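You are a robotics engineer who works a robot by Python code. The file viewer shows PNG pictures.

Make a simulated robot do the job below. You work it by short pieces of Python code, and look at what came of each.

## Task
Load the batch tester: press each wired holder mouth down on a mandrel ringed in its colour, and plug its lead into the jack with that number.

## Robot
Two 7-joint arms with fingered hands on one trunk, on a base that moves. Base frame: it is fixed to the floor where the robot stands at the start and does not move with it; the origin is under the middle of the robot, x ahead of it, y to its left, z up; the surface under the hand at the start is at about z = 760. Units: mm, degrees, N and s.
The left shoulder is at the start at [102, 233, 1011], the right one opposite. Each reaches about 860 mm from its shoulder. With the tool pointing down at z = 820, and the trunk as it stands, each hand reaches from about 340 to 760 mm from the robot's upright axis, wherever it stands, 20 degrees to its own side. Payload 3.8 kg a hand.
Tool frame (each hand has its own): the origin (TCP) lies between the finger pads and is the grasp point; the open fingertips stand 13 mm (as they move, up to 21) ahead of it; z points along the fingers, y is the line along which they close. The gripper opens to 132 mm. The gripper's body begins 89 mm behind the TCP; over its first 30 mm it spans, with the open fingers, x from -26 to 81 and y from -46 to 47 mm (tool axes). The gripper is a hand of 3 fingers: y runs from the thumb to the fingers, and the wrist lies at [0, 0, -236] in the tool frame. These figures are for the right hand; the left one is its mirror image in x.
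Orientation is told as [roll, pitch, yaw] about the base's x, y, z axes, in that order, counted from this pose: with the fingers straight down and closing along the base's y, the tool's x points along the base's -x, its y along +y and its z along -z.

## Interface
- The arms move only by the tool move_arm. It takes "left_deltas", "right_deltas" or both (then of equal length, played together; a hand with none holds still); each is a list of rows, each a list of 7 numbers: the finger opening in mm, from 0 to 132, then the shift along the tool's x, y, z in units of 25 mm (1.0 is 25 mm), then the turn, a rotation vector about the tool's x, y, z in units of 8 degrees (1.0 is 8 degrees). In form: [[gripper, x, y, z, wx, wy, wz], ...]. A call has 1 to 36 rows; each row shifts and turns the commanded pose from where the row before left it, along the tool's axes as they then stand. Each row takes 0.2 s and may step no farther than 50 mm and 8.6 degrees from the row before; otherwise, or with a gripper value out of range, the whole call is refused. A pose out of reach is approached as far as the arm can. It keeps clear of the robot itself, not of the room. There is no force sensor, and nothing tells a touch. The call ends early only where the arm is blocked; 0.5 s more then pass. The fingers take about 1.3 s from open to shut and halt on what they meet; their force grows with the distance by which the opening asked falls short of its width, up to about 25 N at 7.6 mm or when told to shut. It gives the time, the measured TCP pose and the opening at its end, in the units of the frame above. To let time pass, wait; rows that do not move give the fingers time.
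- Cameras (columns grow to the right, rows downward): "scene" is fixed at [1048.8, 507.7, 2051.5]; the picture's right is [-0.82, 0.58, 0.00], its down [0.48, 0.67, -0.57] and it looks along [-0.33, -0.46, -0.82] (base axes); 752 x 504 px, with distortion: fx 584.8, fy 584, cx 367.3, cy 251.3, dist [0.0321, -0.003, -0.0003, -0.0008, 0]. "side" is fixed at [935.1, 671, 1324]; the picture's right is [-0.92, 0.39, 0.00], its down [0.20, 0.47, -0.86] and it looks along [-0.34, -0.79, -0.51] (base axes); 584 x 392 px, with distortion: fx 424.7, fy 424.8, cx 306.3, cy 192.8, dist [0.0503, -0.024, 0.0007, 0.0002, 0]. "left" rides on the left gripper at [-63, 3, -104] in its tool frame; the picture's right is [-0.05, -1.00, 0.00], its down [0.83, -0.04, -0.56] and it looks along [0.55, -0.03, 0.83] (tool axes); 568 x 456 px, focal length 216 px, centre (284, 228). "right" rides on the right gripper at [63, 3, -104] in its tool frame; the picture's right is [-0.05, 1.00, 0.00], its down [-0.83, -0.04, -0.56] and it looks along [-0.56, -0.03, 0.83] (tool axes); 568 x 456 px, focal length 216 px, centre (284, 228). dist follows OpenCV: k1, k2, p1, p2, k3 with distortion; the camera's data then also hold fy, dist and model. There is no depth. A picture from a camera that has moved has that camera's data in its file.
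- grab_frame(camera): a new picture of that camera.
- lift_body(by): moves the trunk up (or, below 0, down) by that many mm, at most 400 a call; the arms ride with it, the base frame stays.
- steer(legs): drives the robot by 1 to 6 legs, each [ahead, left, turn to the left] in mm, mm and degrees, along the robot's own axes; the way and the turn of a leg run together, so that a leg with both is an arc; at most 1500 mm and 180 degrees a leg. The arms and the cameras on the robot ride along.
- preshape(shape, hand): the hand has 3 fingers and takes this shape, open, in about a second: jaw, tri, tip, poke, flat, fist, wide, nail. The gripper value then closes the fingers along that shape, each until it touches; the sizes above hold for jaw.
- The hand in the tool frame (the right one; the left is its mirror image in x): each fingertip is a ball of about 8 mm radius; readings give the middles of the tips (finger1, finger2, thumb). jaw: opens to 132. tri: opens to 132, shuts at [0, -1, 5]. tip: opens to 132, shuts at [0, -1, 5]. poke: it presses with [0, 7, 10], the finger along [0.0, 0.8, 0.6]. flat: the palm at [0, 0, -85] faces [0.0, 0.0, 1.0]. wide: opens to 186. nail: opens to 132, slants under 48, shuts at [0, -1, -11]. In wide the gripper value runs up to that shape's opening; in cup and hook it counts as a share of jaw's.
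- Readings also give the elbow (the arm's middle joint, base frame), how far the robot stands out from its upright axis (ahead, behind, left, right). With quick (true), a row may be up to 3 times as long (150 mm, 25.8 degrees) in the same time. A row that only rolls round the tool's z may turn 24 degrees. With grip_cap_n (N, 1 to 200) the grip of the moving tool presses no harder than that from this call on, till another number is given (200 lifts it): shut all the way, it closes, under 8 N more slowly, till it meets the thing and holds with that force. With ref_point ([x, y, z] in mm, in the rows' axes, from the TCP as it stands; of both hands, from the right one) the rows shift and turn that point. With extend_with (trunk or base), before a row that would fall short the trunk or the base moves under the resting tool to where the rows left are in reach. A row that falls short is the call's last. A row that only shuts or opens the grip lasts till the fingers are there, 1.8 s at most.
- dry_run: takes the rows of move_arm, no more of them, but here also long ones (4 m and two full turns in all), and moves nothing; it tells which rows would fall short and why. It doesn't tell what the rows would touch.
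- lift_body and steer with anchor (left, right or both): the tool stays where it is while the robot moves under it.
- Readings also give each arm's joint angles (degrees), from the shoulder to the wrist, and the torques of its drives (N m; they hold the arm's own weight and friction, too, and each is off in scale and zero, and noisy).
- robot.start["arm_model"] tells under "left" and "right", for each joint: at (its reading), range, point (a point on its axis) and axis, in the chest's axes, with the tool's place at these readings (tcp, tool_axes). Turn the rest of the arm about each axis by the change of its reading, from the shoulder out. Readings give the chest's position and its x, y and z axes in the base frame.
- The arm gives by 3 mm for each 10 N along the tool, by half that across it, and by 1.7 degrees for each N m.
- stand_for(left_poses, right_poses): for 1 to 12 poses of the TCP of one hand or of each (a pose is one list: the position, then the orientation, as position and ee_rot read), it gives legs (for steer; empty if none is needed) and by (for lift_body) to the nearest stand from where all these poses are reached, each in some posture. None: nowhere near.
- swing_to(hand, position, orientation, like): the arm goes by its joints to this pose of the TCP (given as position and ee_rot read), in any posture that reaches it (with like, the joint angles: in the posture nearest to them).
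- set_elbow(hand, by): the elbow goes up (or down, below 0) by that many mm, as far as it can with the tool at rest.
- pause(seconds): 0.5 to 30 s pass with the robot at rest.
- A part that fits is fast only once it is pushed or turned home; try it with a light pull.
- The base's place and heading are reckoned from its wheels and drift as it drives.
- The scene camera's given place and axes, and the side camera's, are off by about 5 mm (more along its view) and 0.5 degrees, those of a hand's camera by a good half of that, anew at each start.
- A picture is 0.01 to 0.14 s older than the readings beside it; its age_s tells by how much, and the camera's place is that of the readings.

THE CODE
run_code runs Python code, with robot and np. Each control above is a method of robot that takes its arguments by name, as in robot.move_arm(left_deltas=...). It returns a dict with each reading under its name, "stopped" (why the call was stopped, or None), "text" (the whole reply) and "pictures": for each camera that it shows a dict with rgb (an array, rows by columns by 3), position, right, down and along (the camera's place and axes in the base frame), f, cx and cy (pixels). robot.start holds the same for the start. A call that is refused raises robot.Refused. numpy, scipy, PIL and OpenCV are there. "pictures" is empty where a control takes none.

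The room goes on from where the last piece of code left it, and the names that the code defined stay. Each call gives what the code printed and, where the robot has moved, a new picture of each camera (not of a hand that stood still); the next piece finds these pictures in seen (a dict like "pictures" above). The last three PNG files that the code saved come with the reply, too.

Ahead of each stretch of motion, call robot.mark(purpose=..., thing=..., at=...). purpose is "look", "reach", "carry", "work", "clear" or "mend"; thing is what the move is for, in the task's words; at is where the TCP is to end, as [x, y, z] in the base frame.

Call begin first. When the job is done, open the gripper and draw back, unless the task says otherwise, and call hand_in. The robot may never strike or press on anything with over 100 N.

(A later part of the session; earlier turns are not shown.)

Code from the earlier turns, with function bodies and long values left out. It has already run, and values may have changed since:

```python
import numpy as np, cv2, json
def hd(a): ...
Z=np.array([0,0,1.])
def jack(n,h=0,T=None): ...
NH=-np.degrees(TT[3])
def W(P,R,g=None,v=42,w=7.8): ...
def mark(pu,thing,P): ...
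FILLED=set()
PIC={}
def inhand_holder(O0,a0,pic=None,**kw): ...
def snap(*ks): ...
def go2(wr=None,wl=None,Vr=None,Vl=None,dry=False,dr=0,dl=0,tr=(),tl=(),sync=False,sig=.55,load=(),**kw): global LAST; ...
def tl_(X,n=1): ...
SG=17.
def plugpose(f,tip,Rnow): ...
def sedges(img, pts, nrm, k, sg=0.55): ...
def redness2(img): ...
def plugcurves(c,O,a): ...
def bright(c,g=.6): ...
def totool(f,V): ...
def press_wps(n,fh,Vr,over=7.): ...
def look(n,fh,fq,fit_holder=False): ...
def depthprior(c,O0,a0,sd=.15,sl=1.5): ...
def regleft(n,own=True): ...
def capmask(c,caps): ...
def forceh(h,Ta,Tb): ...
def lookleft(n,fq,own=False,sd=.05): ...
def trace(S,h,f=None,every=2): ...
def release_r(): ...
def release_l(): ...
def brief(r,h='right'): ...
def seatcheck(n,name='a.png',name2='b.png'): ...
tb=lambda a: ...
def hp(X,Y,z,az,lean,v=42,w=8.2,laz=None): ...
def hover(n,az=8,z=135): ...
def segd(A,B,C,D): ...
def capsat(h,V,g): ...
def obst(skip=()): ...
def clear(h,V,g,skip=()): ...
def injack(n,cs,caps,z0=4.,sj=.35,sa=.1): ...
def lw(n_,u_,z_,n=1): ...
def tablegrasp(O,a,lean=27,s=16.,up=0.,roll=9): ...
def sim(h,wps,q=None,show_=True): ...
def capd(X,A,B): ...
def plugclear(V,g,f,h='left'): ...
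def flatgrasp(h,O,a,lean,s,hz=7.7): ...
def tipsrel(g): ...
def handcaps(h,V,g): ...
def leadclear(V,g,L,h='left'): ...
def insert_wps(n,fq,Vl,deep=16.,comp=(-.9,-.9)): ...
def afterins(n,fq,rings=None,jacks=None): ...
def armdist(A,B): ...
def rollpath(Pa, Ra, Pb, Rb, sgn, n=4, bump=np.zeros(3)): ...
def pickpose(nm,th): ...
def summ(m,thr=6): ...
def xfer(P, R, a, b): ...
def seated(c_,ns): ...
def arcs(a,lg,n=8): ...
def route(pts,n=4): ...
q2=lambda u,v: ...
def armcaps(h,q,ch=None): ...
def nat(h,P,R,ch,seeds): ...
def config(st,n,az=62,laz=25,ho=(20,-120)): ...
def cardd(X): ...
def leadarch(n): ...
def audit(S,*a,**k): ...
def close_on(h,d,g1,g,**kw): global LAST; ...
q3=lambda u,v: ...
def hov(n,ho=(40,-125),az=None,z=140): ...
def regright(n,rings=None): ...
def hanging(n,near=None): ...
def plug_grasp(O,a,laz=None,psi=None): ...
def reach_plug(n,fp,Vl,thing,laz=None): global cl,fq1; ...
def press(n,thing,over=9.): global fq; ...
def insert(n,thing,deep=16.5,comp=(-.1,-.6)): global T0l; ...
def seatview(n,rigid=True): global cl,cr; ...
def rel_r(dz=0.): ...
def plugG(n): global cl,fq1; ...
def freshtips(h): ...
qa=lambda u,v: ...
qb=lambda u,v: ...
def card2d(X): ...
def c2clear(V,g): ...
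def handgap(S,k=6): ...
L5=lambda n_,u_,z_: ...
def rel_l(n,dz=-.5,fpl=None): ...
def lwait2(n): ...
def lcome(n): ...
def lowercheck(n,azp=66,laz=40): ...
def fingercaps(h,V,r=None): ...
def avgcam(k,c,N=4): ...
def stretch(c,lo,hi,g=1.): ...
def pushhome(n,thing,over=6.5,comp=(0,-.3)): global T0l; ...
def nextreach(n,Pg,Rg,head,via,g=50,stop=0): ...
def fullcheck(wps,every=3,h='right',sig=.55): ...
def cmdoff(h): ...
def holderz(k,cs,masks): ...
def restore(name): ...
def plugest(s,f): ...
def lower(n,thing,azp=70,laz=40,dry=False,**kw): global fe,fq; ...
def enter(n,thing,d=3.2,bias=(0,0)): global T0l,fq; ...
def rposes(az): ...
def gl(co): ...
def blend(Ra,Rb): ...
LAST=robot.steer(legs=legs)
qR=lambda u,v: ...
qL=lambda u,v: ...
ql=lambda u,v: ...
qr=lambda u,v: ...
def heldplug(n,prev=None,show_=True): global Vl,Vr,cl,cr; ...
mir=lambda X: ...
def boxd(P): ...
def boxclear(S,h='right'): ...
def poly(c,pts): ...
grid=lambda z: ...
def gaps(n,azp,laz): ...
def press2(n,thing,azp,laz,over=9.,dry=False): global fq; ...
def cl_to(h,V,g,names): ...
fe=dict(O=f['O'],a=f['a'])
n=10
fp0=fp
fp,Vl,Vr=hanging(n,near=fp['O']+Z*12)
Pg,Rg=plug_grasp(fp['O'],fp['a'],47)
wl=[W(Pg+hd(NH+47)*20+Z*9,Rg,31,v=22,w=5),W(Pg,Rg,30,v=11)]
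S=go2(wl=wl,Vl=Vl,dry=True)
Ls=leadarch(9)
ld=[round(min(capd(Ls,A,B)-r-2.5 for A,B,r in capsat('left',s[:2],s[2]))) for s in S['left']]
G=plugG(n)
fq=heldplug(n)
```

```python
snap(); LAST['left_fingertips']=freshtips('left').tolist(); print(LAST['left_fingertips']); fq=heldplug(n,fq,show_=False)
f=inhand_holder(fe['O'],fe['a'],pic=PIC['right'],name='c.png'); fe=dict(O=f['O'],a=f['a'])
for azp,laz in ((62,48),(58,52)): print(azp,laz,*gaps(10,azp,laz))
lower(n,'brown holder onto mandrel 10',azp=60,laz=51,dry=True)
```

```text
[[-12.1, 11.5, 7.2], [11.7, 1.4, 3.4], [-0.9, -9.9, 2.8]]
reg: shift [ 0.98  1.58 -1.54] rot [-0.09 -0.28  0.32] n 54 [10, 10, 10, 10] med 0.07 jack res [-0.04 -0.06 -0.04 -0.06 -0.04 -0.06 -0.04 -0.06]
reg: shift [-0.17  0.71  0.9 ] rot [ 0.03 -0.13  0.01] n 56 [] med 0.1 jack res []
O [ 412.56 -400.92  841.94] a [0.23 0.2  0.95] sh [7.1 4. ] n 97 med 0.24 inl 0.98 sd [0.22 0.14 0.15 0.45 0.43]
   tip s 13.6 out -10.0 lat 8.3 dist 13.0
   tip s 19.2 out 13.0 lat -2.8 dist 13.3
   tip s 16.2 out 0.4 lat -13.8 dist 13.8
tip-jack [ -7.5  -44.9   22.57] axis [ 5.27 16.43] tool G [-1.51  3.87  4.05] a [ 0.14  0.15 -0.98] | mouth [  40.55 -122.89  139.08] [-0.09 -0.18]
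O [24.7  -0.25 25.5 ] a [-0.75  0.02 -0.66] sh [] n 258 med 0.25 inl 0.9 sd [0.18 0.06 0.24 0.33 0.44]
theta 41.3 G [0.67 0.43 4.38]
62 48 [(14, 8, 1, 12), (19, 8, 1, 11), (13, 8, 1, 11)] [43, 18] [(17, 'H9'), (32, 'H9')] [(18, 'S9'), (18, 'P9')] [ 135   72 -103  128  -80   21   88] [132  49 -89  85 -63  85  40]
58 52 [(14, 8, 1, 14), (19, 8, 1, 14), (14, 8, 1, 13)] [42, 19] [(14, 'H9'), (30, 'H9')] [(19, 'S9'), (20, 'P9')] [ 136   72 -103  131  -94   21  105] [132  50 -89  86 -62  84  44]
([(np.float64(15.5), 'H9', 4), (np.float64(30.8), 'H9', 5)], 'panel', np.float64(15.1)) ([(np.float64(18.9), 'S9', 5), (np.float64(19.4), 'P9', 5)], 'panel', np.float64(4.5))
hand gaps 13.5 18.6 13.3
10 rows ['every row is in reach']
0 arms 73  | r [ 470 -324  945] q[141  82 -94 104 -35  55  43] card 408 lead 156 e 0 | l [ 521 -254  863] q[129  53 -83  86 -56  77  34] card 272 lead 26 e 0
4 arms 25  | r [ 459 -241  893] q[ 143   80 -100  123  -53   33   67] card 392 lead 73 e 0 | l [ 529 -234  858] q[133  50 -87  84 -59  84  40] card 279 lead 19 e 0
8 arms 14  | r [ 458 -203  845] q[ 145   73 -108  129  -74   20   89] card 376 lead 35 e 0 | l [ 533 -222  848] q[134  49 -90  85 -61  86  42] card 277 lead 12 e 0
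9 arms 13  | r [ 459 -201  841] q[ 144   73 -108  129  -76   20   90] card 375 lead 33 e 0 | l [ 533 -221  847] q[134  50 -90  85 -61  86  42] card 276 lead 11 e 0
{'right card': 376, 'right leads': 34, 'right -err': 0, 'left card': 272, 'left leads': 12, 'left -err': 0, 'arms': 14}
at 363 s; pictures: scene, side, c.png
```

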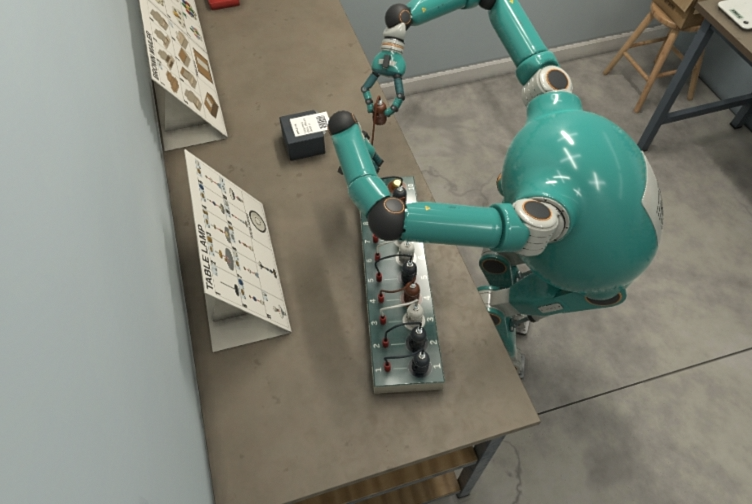

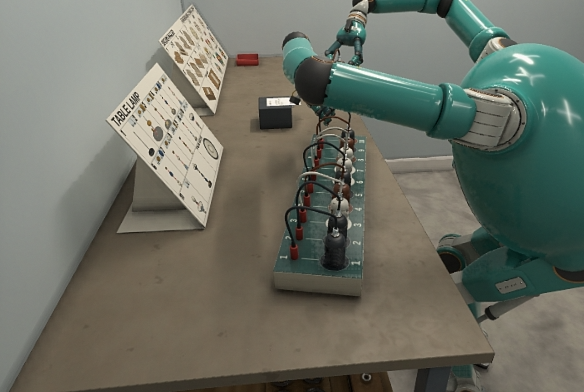

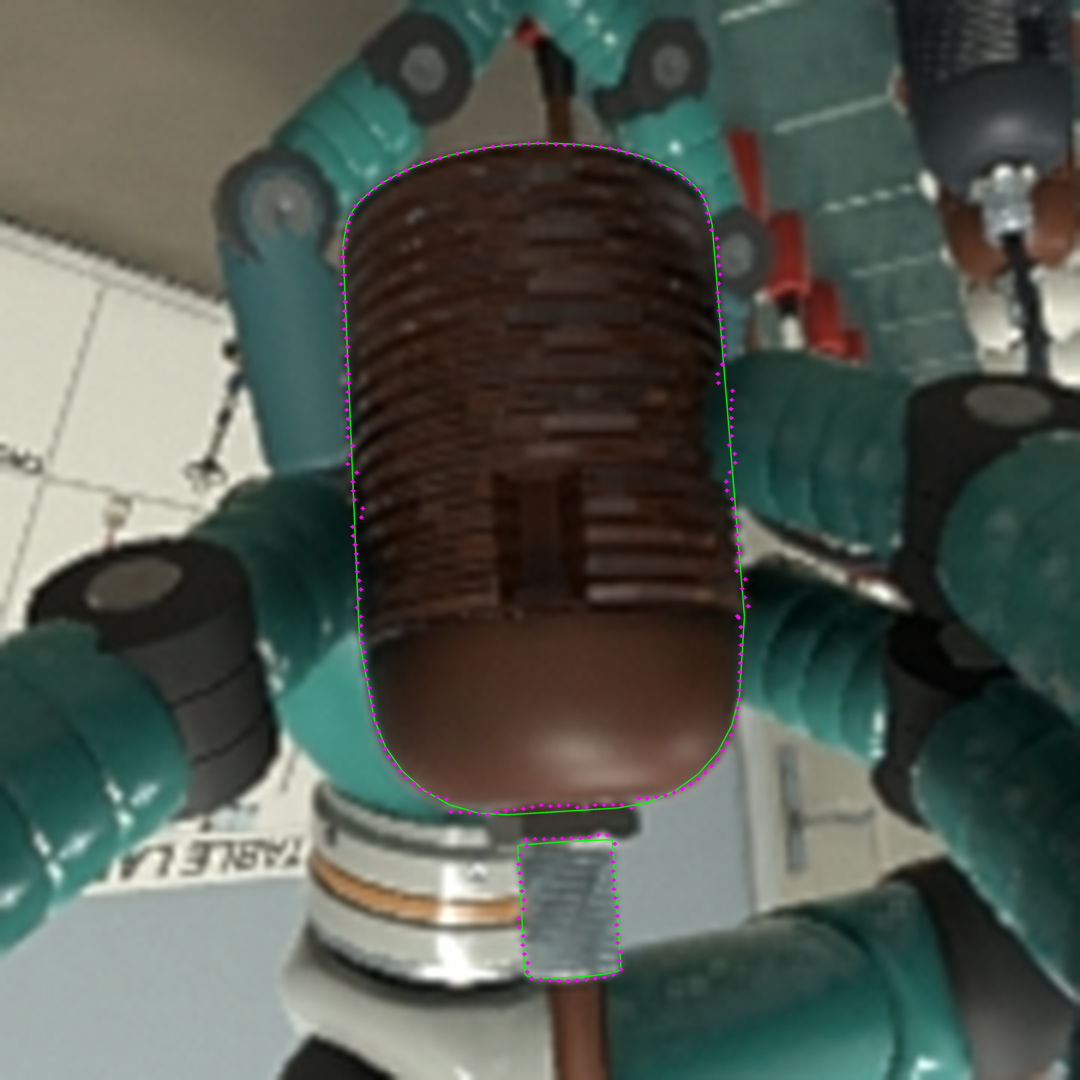

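```python
lower(n,'brown holder onto mandrel 10',azp=59,laz=52,grip_cap_n=200)
```

```text
([(np.float64(15.0), 'H9', 4), (np.float64(30.2), 'H9', 5)], 'panel', np.float64(15.1)) ([(np.float64(19.4), 'S9', 5), (np.float64(19.7), 'P9', 5)], 'panel', np.float64(4.5))
hand gaps 13.7 18.7 13.5
10 rows ['every row is in reach']
0 arms 73  | r [ 470 -324  945] q[141  82 -94 104 -35  55  43] card 408 lead 156 e 0 | l [ 521 -254  863] q[129  53 -83  86 -56  77  34] card 272 lead 26 e 0
4 arms 25  | r [ 459 -241  893] q[ 144   80 -100  123  -54   32   69] card 392 lead 73 e 0 | l [ 529 -234  858] q[133  50 -87  85 -59  84  40] card 279 lead 19 e 0
8 arms 14  | r [ 458 -203  845] q[ 146   73 -109  130  -77   20   93] card 377 lead 34 e 0 | l [ 533 -222  848] q[134  50 -90  85 -61  86  43] card 277 lead 11 e 0
9 arms 14  | r [ 459 -201  841] q[ 145   73 -109  130  -79   20   94] card 375 lead 33 e 0 | l [ 533 -221  847] q[134  50 -90  85 -61  86  43] card 276 lead 11 e 0
{'right card': 376, 'right leads': 33, 'right -err': 0, 'left card': 272, 'left leads': 11, 'left -err': 0, 'arms': 14}
t 365.9 P [ 374.1 -332.7  877.3] grip 31.6 q [ 152   71 -118  129  -72   14   89] stopped None
   elbow(tf) [ 132. -510. 1161.]
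   right rows 10 off [ 0.1 -0.3  0.5] [0.   0.31 0.12]
t 365.9 P [ 441.  -372.5  846.7] grip 4.4 q [134  50 -90  86 -61  85  43] stopped None
   elbow(tf) [ 577.   70. 1097.]
   left rows 10 off [-0.5 -0.2 -0.6] [-0.01 -0.11 -0.01]
[[11.9, 22.6, 5.3], [-12.2, 23.3, 5.3], [0.0, -22.8, 3.1]] [[-11.4, 12.0, 7.5], [12.2, -0.4, 0.9], [0.0, -6.6, 0.8]]
O [22.39 -0.38 27.59] a [-0.67  0.04 -0.74] sh [] n 259 med 0.56 inl 0.67 sd [0.22 0.09 0.22 0.3  0.64]
theta 47.7 G [0.88 0.87 3.93]
reg: shift [ 0.86  1.38 -0.8 ] rot [-0.1  -0.12  0.28] n 26 [10, 10, 10, 10] med 0.055 jack res [-0.02 -0.03 -0.02 -0.03 -0.02 -0.03 -0.02 -0.03]
reg: shift [-1.05  0.38  0.83] rot [ 0.06 -0.21 -0.  ] n 48 [10] med 0.09 jack res [ 0.12 -0.35]
O [ 436.81 -367.26  826.97] a [0.12 0.09 0.99] sh [7.1 4. ] n 92 med 0.3 inl 0.88 sd [0.12 0.14 0.1  0.42 0.29]
   tip s 14.9 out 9.7 lat 7.0 dist 12.0
   tip s 18.9 out -13.9 lat -6.4 dist 15.3
   tip s 17.9 out -1.7 lat -12.5 dist 12.6
tip-jack [-3.44 -2.12  7.26] axis [3.61 8.  ] tool G [-1.73  5.5   4.02] a [-0.01  0.19 -0.98] | mouth [ 1.16  2.06 33.24] [-4.1  -4.77]
at 370 s; pictures: scene, right, left, side, c.png, a.png, b.png
```

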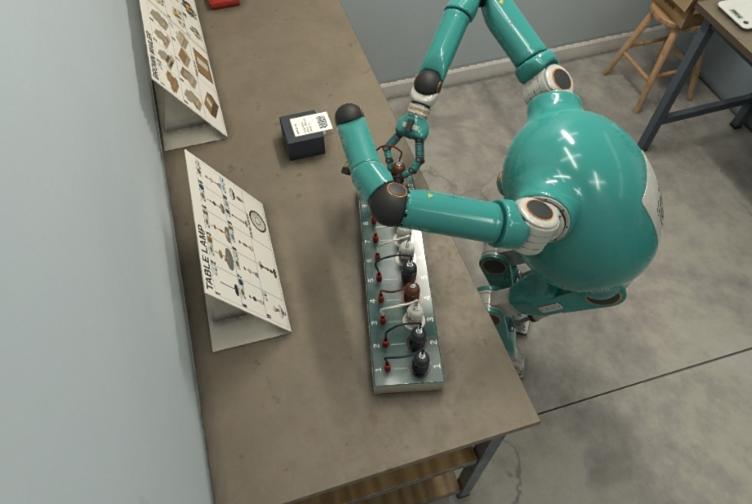

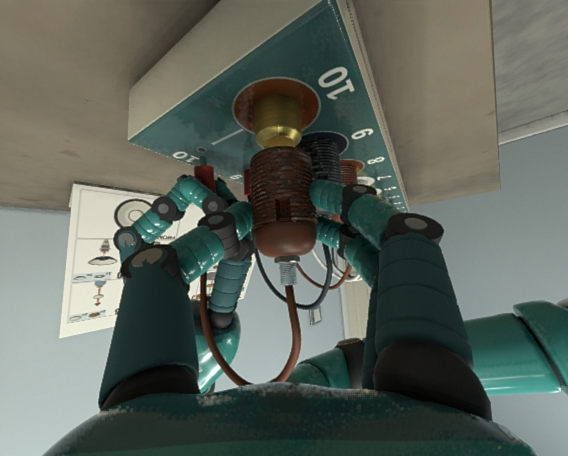

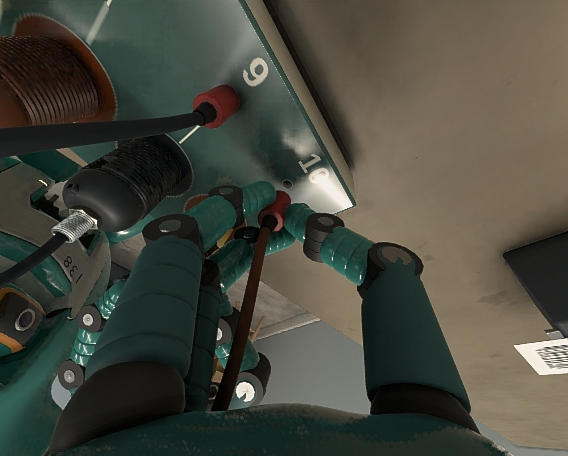

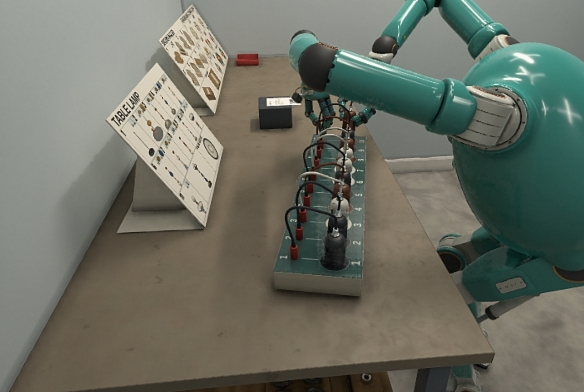

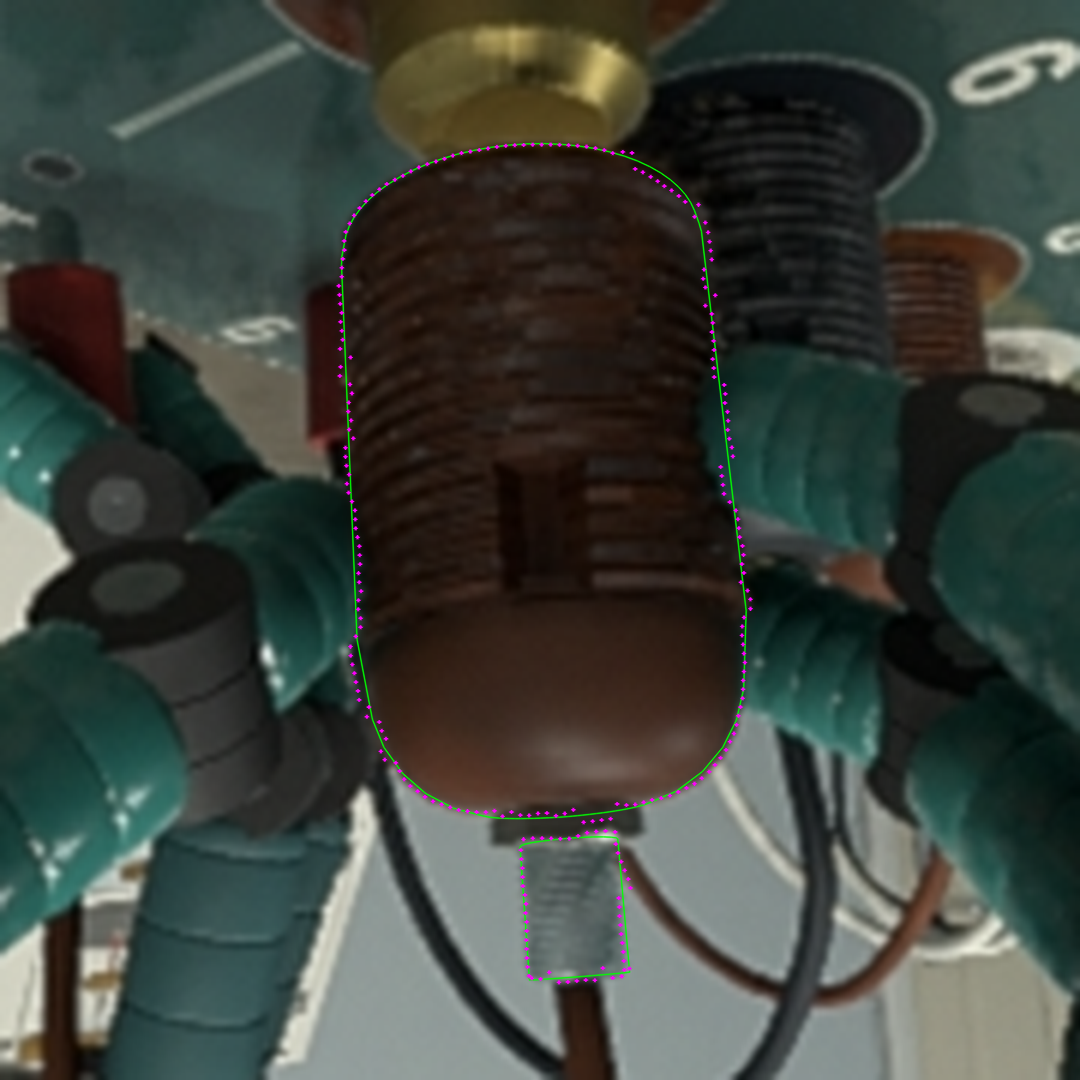

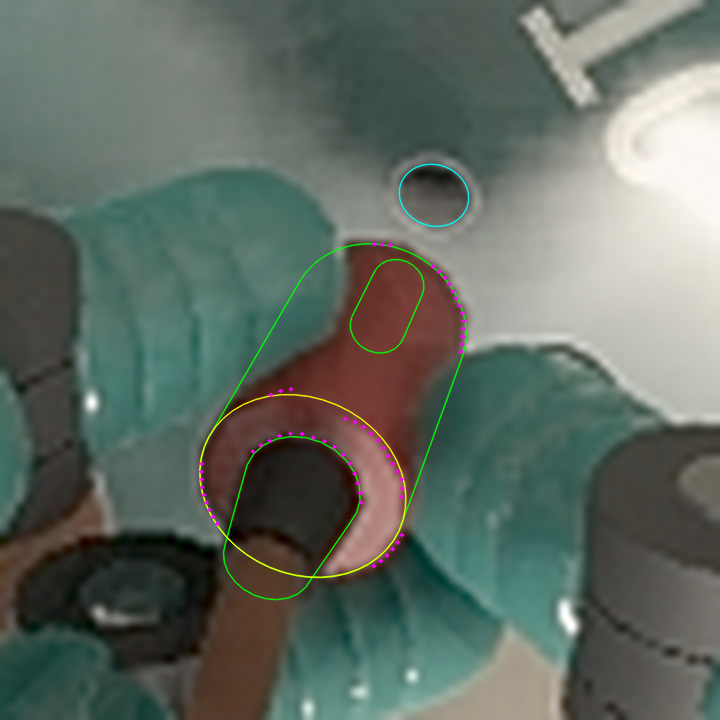

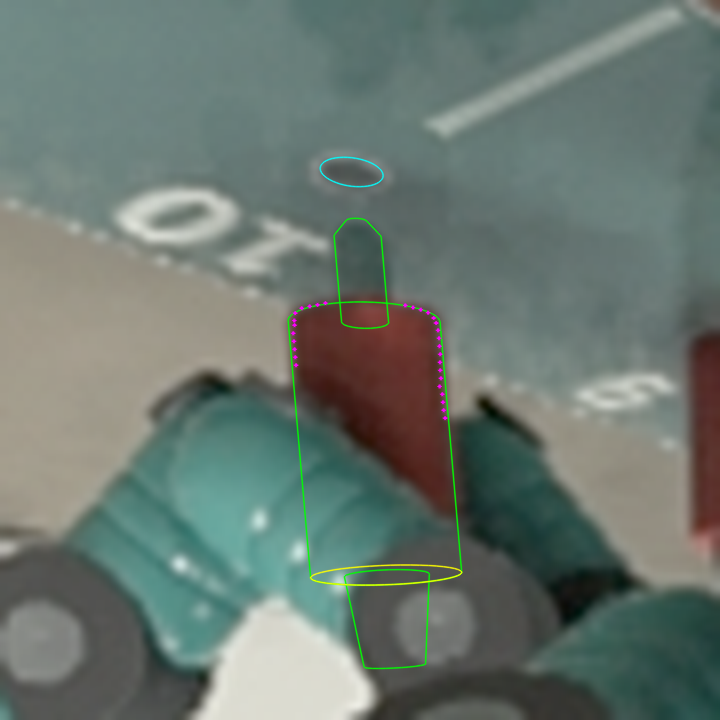

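```python
pb=dict(PIC['right']); pb['rgb']=(255*(pb['rgb']/255.)**.6).astype(np.uint8)
res=[]
for th in (42,44.5,47):
    t=np.radians(th); a0=np.array([-np.cos(t),.03,-np.sin(t)]); O0=np.array([.6,.6,4.4])-32*a0
    f=inhand_holder(O0,a0,pic=pb,sa=.06,name='a.png' if th==44.5 else 'b.png'); res.append(f)
```

```text
O [24.34  0.2  25.62] a [-0.74  0.03 -0.67] sh [] n 258 med 0.38 inl 0.71 sd [0.24 0.07 0.29 0.39 0.57]
theta 41.9 G [0.54 1.01 4.24]
O [22.73 -0.21 27.34] a [-0.69  0.03 -0.73] sh [] n 259 med 0.51 inl 0.66 sd [0.25 0.09 0.28 0.33 0.71]
theta 46.6 G [0.75 0.85 4.11]
O [22.38 -0.33 27.64] a [-0.67  0.04 -0.74] sh [] n 259 med 0.54 inl 0.66 sd [0.23 0.09 0.24 0.32 0.67]
theta 47.7 G [0.85 0.8  3.99]
at 370 s; pictures: a.png, b.png
```

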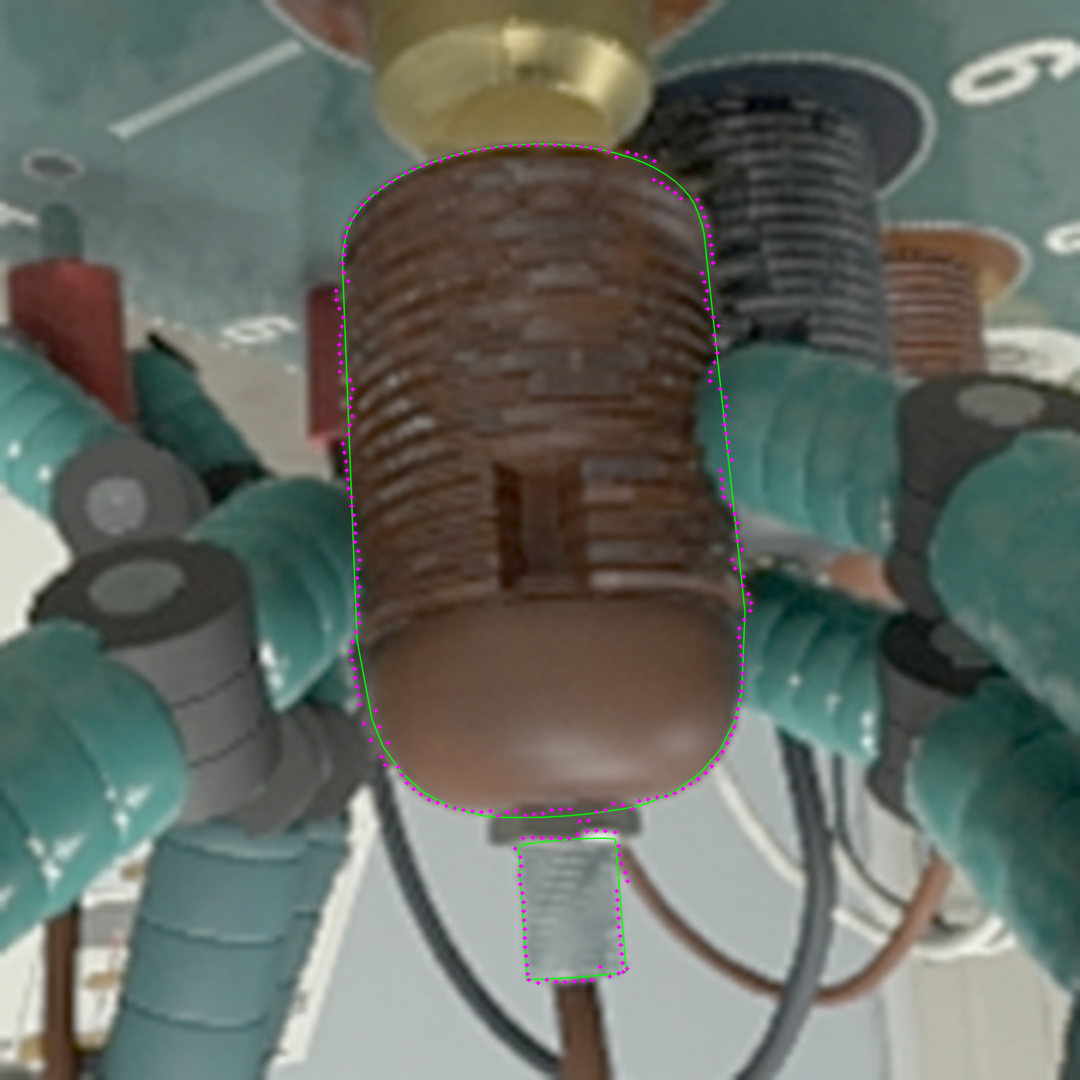

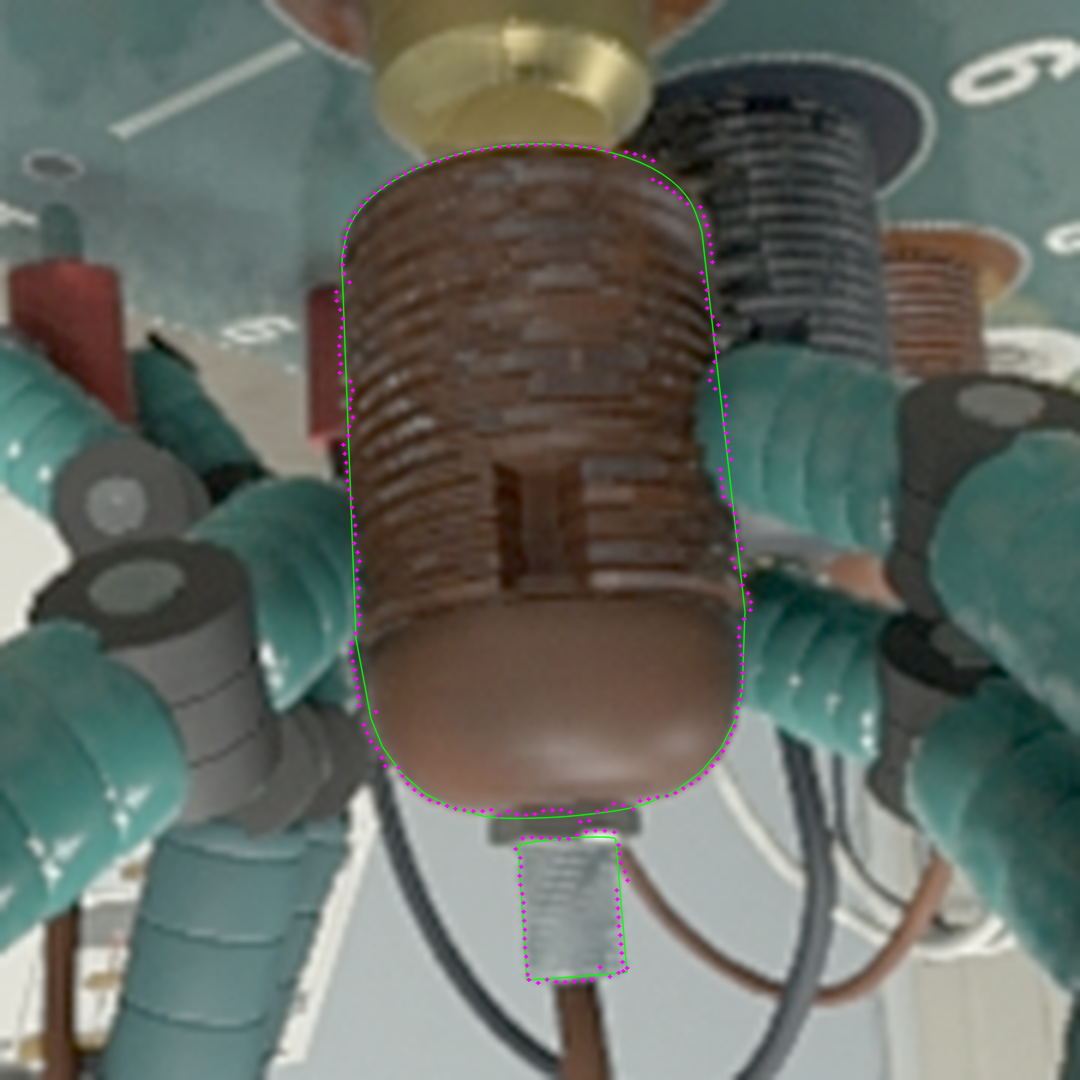

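```python
a_=res[0]['a']+res[1]['a']; fe=dict(O=(res[0]['O']+res[1]['O'])/2,a=a_/np.linalg.norm(a_)); print(fe)
print(tl_(Vr[0]+Vr[1]@fe['O'],10),*gaps(10,56,57))
# expect the plug to creep another 2 degrees, as plug 9 did
G_=fq['O']+SG*fq['a']; a_=fq['a']+np.array([-.035,-.01,0]); a_/=np.linalg.norm(a_); fq=dict(fq,a=a_,O=G_-SG*a_)
press2(n,'brown holder onto mandrel 10',56,57)
```

```text
{'O': array([23.54, -0.01, 26.48]), 'a': array([-0.72,  0.03, -0.7 ])}
[ 0.03  0.88 33.12] [(12, 8, 1, 11), (17, 8, 1, 10), (11, 8, 1, 9)] [41, 29] [(13, 'H9'), (27, 'H9')] [(26, 'S9'), (26, 'P9')] [ 137   71 -103  131  -96   24  111] [135  44 -93  83 -64  89  51]
10 rows ['every row is in reach']
0 arms 13  | r [ 459 -201  841] q[ 152   70 -118  129  -74   15   92] card 375 lead 33 e 0 | l [ 533 -222  847] q[134  49 -90  85 -61  86  44] card 277 lead 12 e 0
2 arms 10  | r [ 459 -201  831] q[ 154   68 -121  130  -83   14  104] card 372 lead 33 e 0 | l [ 533 -222  846] q[135  48 -91  85 -62  87  46] card 277 lead 14 e 0
4 arms 9  | r [ 459 -201  818] q[ 151   68 -119  130  -91   15  110] card 369 lead 37 e 0 | l [ 534 -223  845] q[136  46 -92  84 -63  88  48] card 278 lead 16 e 0
6 arms 9  | r [ 459 -201  808] q[ 147   68 -117  130  -97   16  114] card 366 lead 41 e 0 | l [ 534 -224  844] q[137  44 -93  83 -63  90  50] card 278 lead 19 e 0
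8 arms 9  | r [ 459 -201  801] q[ 144   68 -114  130  -99   18  115] card 365 lead 41 e 0 | l [ 534 -224  843] q[137  43 -94  82 -64  90  51] card 279 lead 20 e 0
9 arms 9  | r [ 459 -201  800] q[ 143   69 -112  130 -100   18  115] card 365 lead 42 e 0 | l [ 534 -224  843] q[137  43 -94  82 -64  90  51] card 279 lead 20 e 0
{'right card': 365, 'right leads': 33, 'right -err': 0, 'left card': 277, 'left leads': 12, 'left -err': 0, 'arms': 9}
[np.float64(13.9), np.float64(13.0), np.float64(12.5), np.float64(12.7), np.float64(13.9), np.float64(15.8), np.float64(17.5), np.float64(18.3), np.float64(18.9), np.float64(19.2)]
t 377.1 P [ 375.  -331.7  843.7] grip 31.4 q [ 147   68 -117  130 -100   15  117] stopped None
   elbow(tf) [ 148. -511. 1147.]
   right rows 10 off [0.1 1.1 8.4] [ 0.09 -0.91 -0.05]
t 377.1 P [ 441.5 -375.3  843.6] grip 3.2 q [137  44 -95  82 -63  89  50] stopped None
   elbow(tf) [ 561.   37. 1110.]
   left rows 10 off [-0.1 -0.3  0.3] [-0.37  0.42  0.32]
force [ -1.38   1.42 -16.99] [[11.9, 22.6, 5.3], [-12.2, 23.3, 5.3], [0.0, -22.8, 3.1]] [[-11.4, 12.0, 7.5], [12.1, 0.0, 2.1], [-0.5, -6.2, 2.6]]
reg: shift [ 0.63 -0.08  0.04] rot [-0.09 -0.15  0.17] n 35 [] med 0.07 jack res []
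reg: shift [-0.65  0.26  0.3 ] rot [ 0.   -0.12  0.11] n 40 [] med 0.06 jack res []
O [ 438.08 -368.15  824.57] a [0.04 0.   1.  ] sh [7.1 4. ] n 76 med 0.25 inl 0.78 sd [0.13 0.29 0.15 0.65 0.35]
   tip s 15.1 out 10.4 lat 6.2 dist 12.1
   tip s 16.8 out -13.5 lat -6.2 dist 14.8
   tip s 16.3 out -0.9 lat -12.4 dist 12.4
tip-jack [-1.6  -1.08  4.75] axis [1.95 1.38] tool G [-1.28  6.18  3.91] a [-0.07  0.16 -0.98] | mouth [ 0.09  0.37 -0.54] [-0.73 -0.61]
holder mouth above panel [ 0.26 -0.11  0.59] [0.58 1.4 ] 190 0.35
at 379 s; pictures: scene, right, left, side, a.png, b.png, c.png
```

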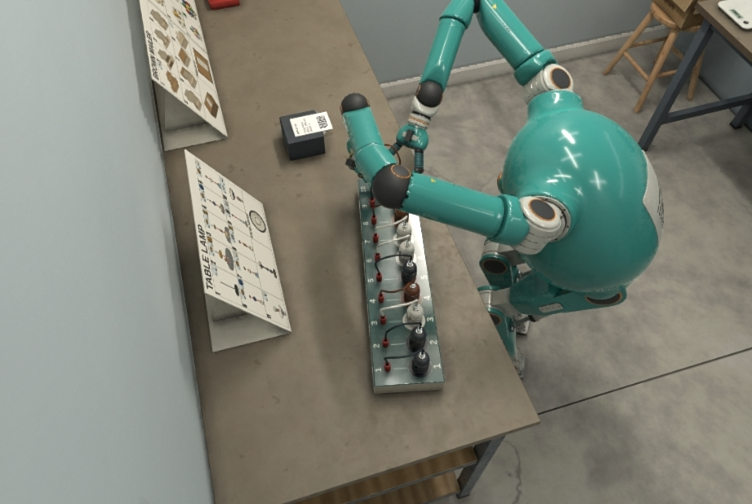

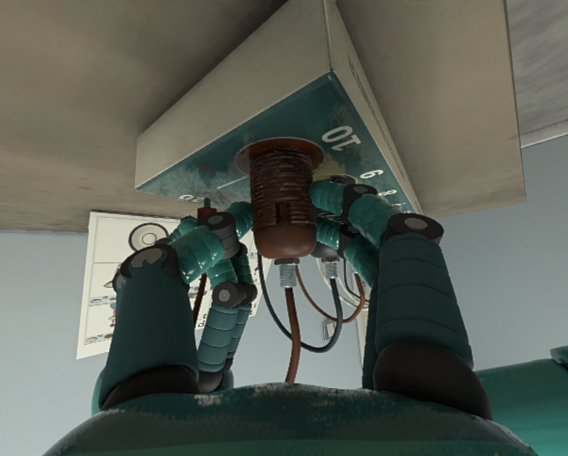

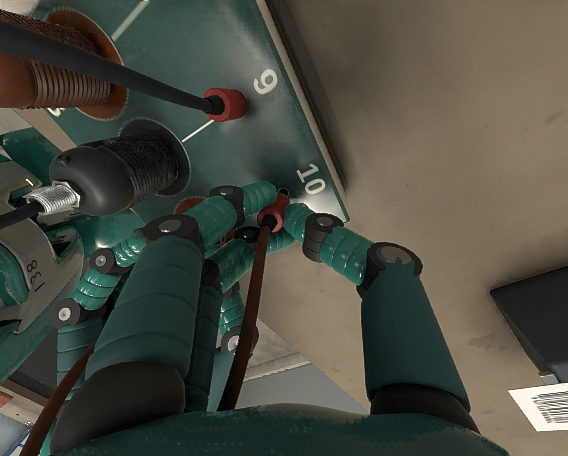

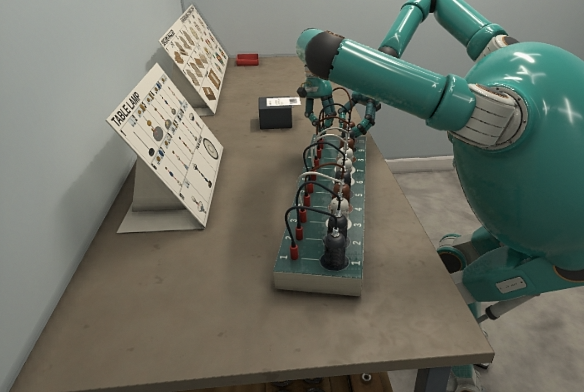

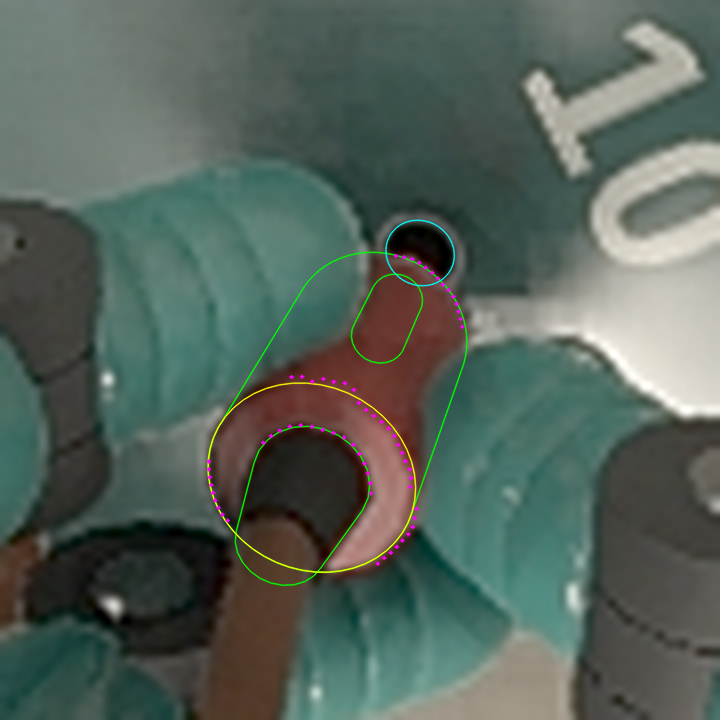

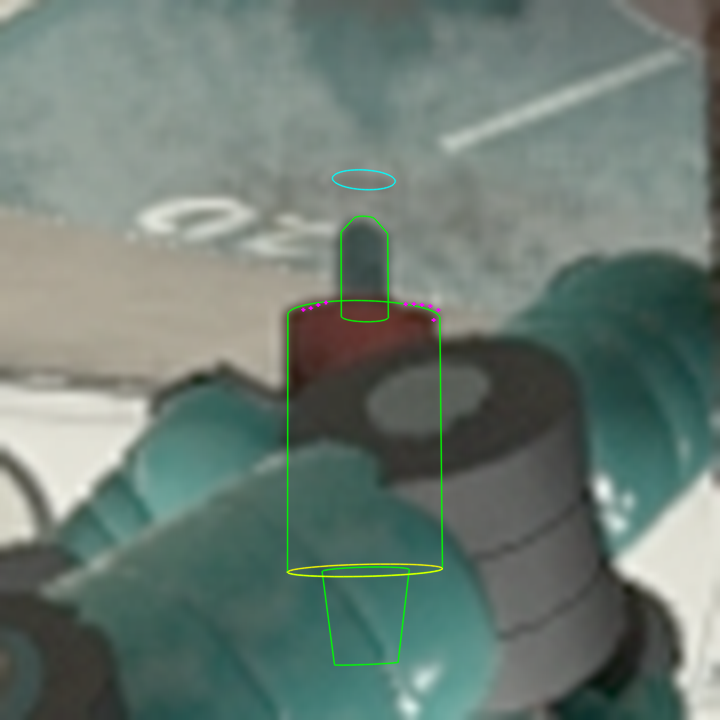

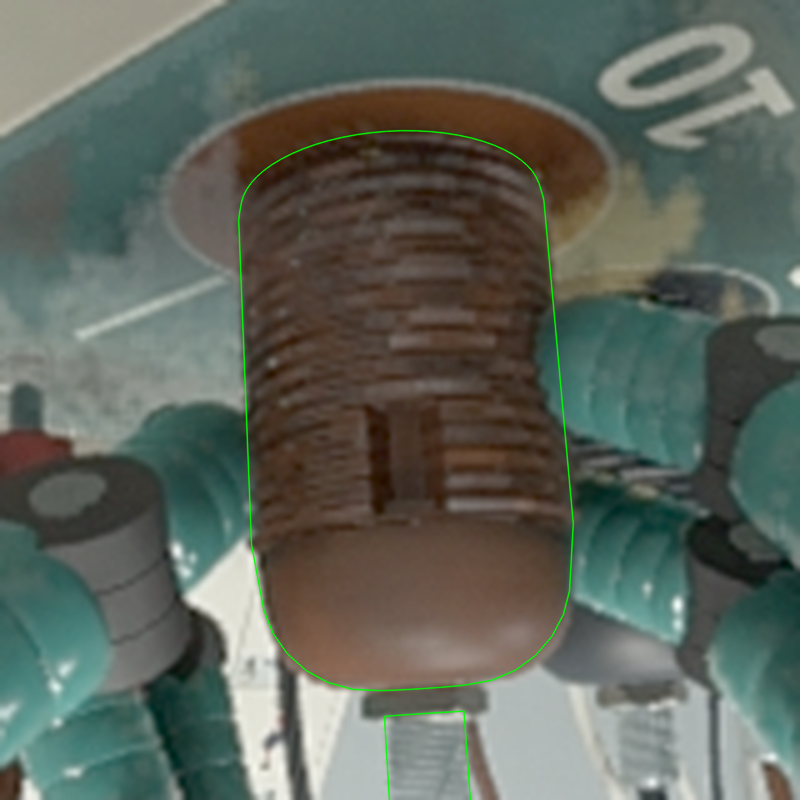

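```python
FILLED.add(10)
print(cmdoff('left'))
P1,R1=plugpose(fq,jack(n,1.7),Vl[1]); wl=[W(P1,R1,v=1.8,w=1.2)]
S=go2(None,wl,None,Vl,dry=True); audit(S,every=0)
mark('work','plug into jack 10',P1-Z*11.7); S=go2(None,wl,None,Vl); print(LAST['left_fingertips']); fq=heldplug(n,fq)
```

```text
[0.36 0.56 0.06]
4 rows ['every row is in reach']
{'left card': 279, 'left leads': 20, 'left -err': 0, 'arms': 7}
t 382.0 P [ 442.2 -374.8  840.1] grip 2.4 q [138  43 -96  82 -64  90  52] stopped None
   elbow(tf) [ 558.   34. 1112.]
   left rows 4 off [-0.   0.5 -0.5] [ 0.26 -0.2  -0.14]
[[-11.4, 12.0, 7.5], [12.1, 0.0, 2.1], [-0.5, -6.2, 2.6]]
reg: shift [1.13 0.39 0.46] rot [-0.1  -0.13  0.2 ] n 34 [] med 0.035 jack res []
reg: shift [-0.66  0.31  0.21] rot [ 0.01 -0.12  0.11] n 37 [] med 0.09 jack res []
O [ 439.49 -367.7   821.33] a [-0.    0.01  1.  ] sh [7.1 4. ] n 81 med 0.22 inl 0.9 sd [0.13 0.16 0.1  0.42 0.32]
   tip s 15.0 out 10.4 lat 6.5 dist 12.2
   tip s 16.3 out -13.5 lat -6.0 dist 14.7
   tip s 15.7 out -0.9 lat -12.2 dist 12.2
tip-jack [-0.18  0.16  1.51] axis [-0.54  0.58] tool G [-1.3   5.99  3.54] a [-0.08  0.18 -0.98] | mouth [ 0.07  0.4  -0.54] [-0.73 -0.61]
at 382 s; pictures: scene, left, side, a.png, b.png
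```

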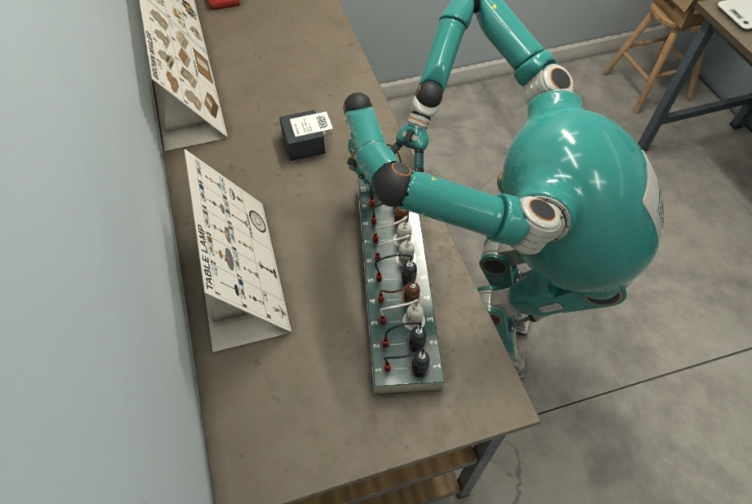

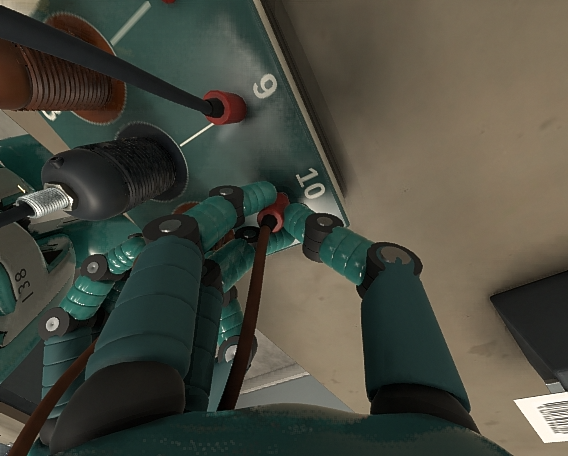

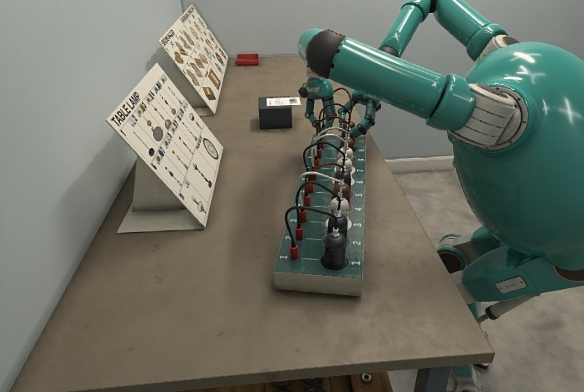

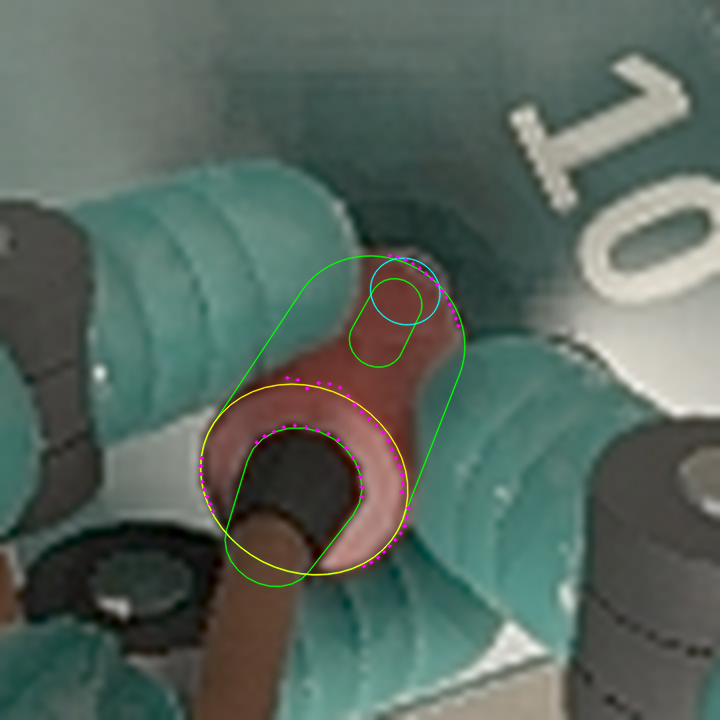

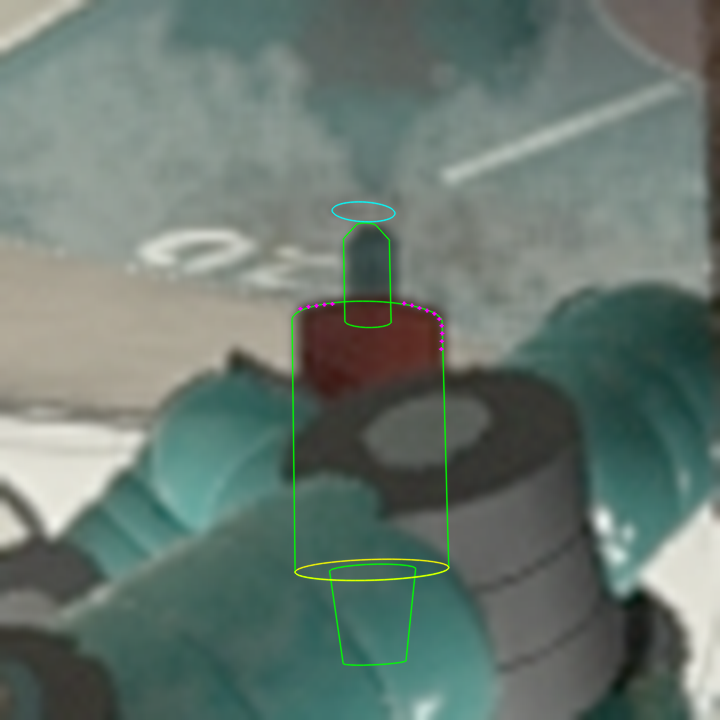

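```python
t=enter(10,'plug into jack 10',bias=(0.5,-0.15)); print(t)
```

```text
t 383.3 P [ 445.  -375.3  836.7] grip 3.3 q [137  42 -96  81 -64  90  51] stopped None
   elbow(tf) [ 558.   31. 1109.]
   left rows 4 off [2.3 0.5 1.4] [0.02 0.24 0.07]
force [-0.94 -0.03 -3.64] [[-12.8, 12.7, 6.5], [12.1, 0.0, 2.1], [-0.5, -6.2, 2.6]]
reg: shift [-0.18  0.04 -0.19] rot [ 0.02 -0.17  0.21] n 32 [] med 0.065 jack res []
reg: shift [-0.42  0.3   0.15] rot [ 0.01 -0.17  0.08] n 37 [10] med 0.11 jack res [ 0.29 -0.93]
O [ 440.27 -368.97  818.05] a [ 0.01 -0.02  1.  ] sh [7.1 4. ] n 90 med 0.2 inl 0.87 sd [0.11 0.11 0.12 0.3  0.26]
   tip s 15.9 out 11.9 lat 7.0 dist 13.8
   tip s 16.4 out -13.2 lat -6.0 dist 14.5
   tip s 15.9 out -0.6 lat -12.2 dist 12.2
tip-jack [ 0.84 -0.28 -1.77] axis [ 1.11 -0.88] tool G [-1.08  5.98  3.42] a [-0.08  0.15 -0.98] | mouth [ 0.18  0.57 -0.71] [-0.7  -0.62]
[ 0.84 -0.28 -1.77]
at 383 s; pictures: scene, left, side, a.png, b.png
```

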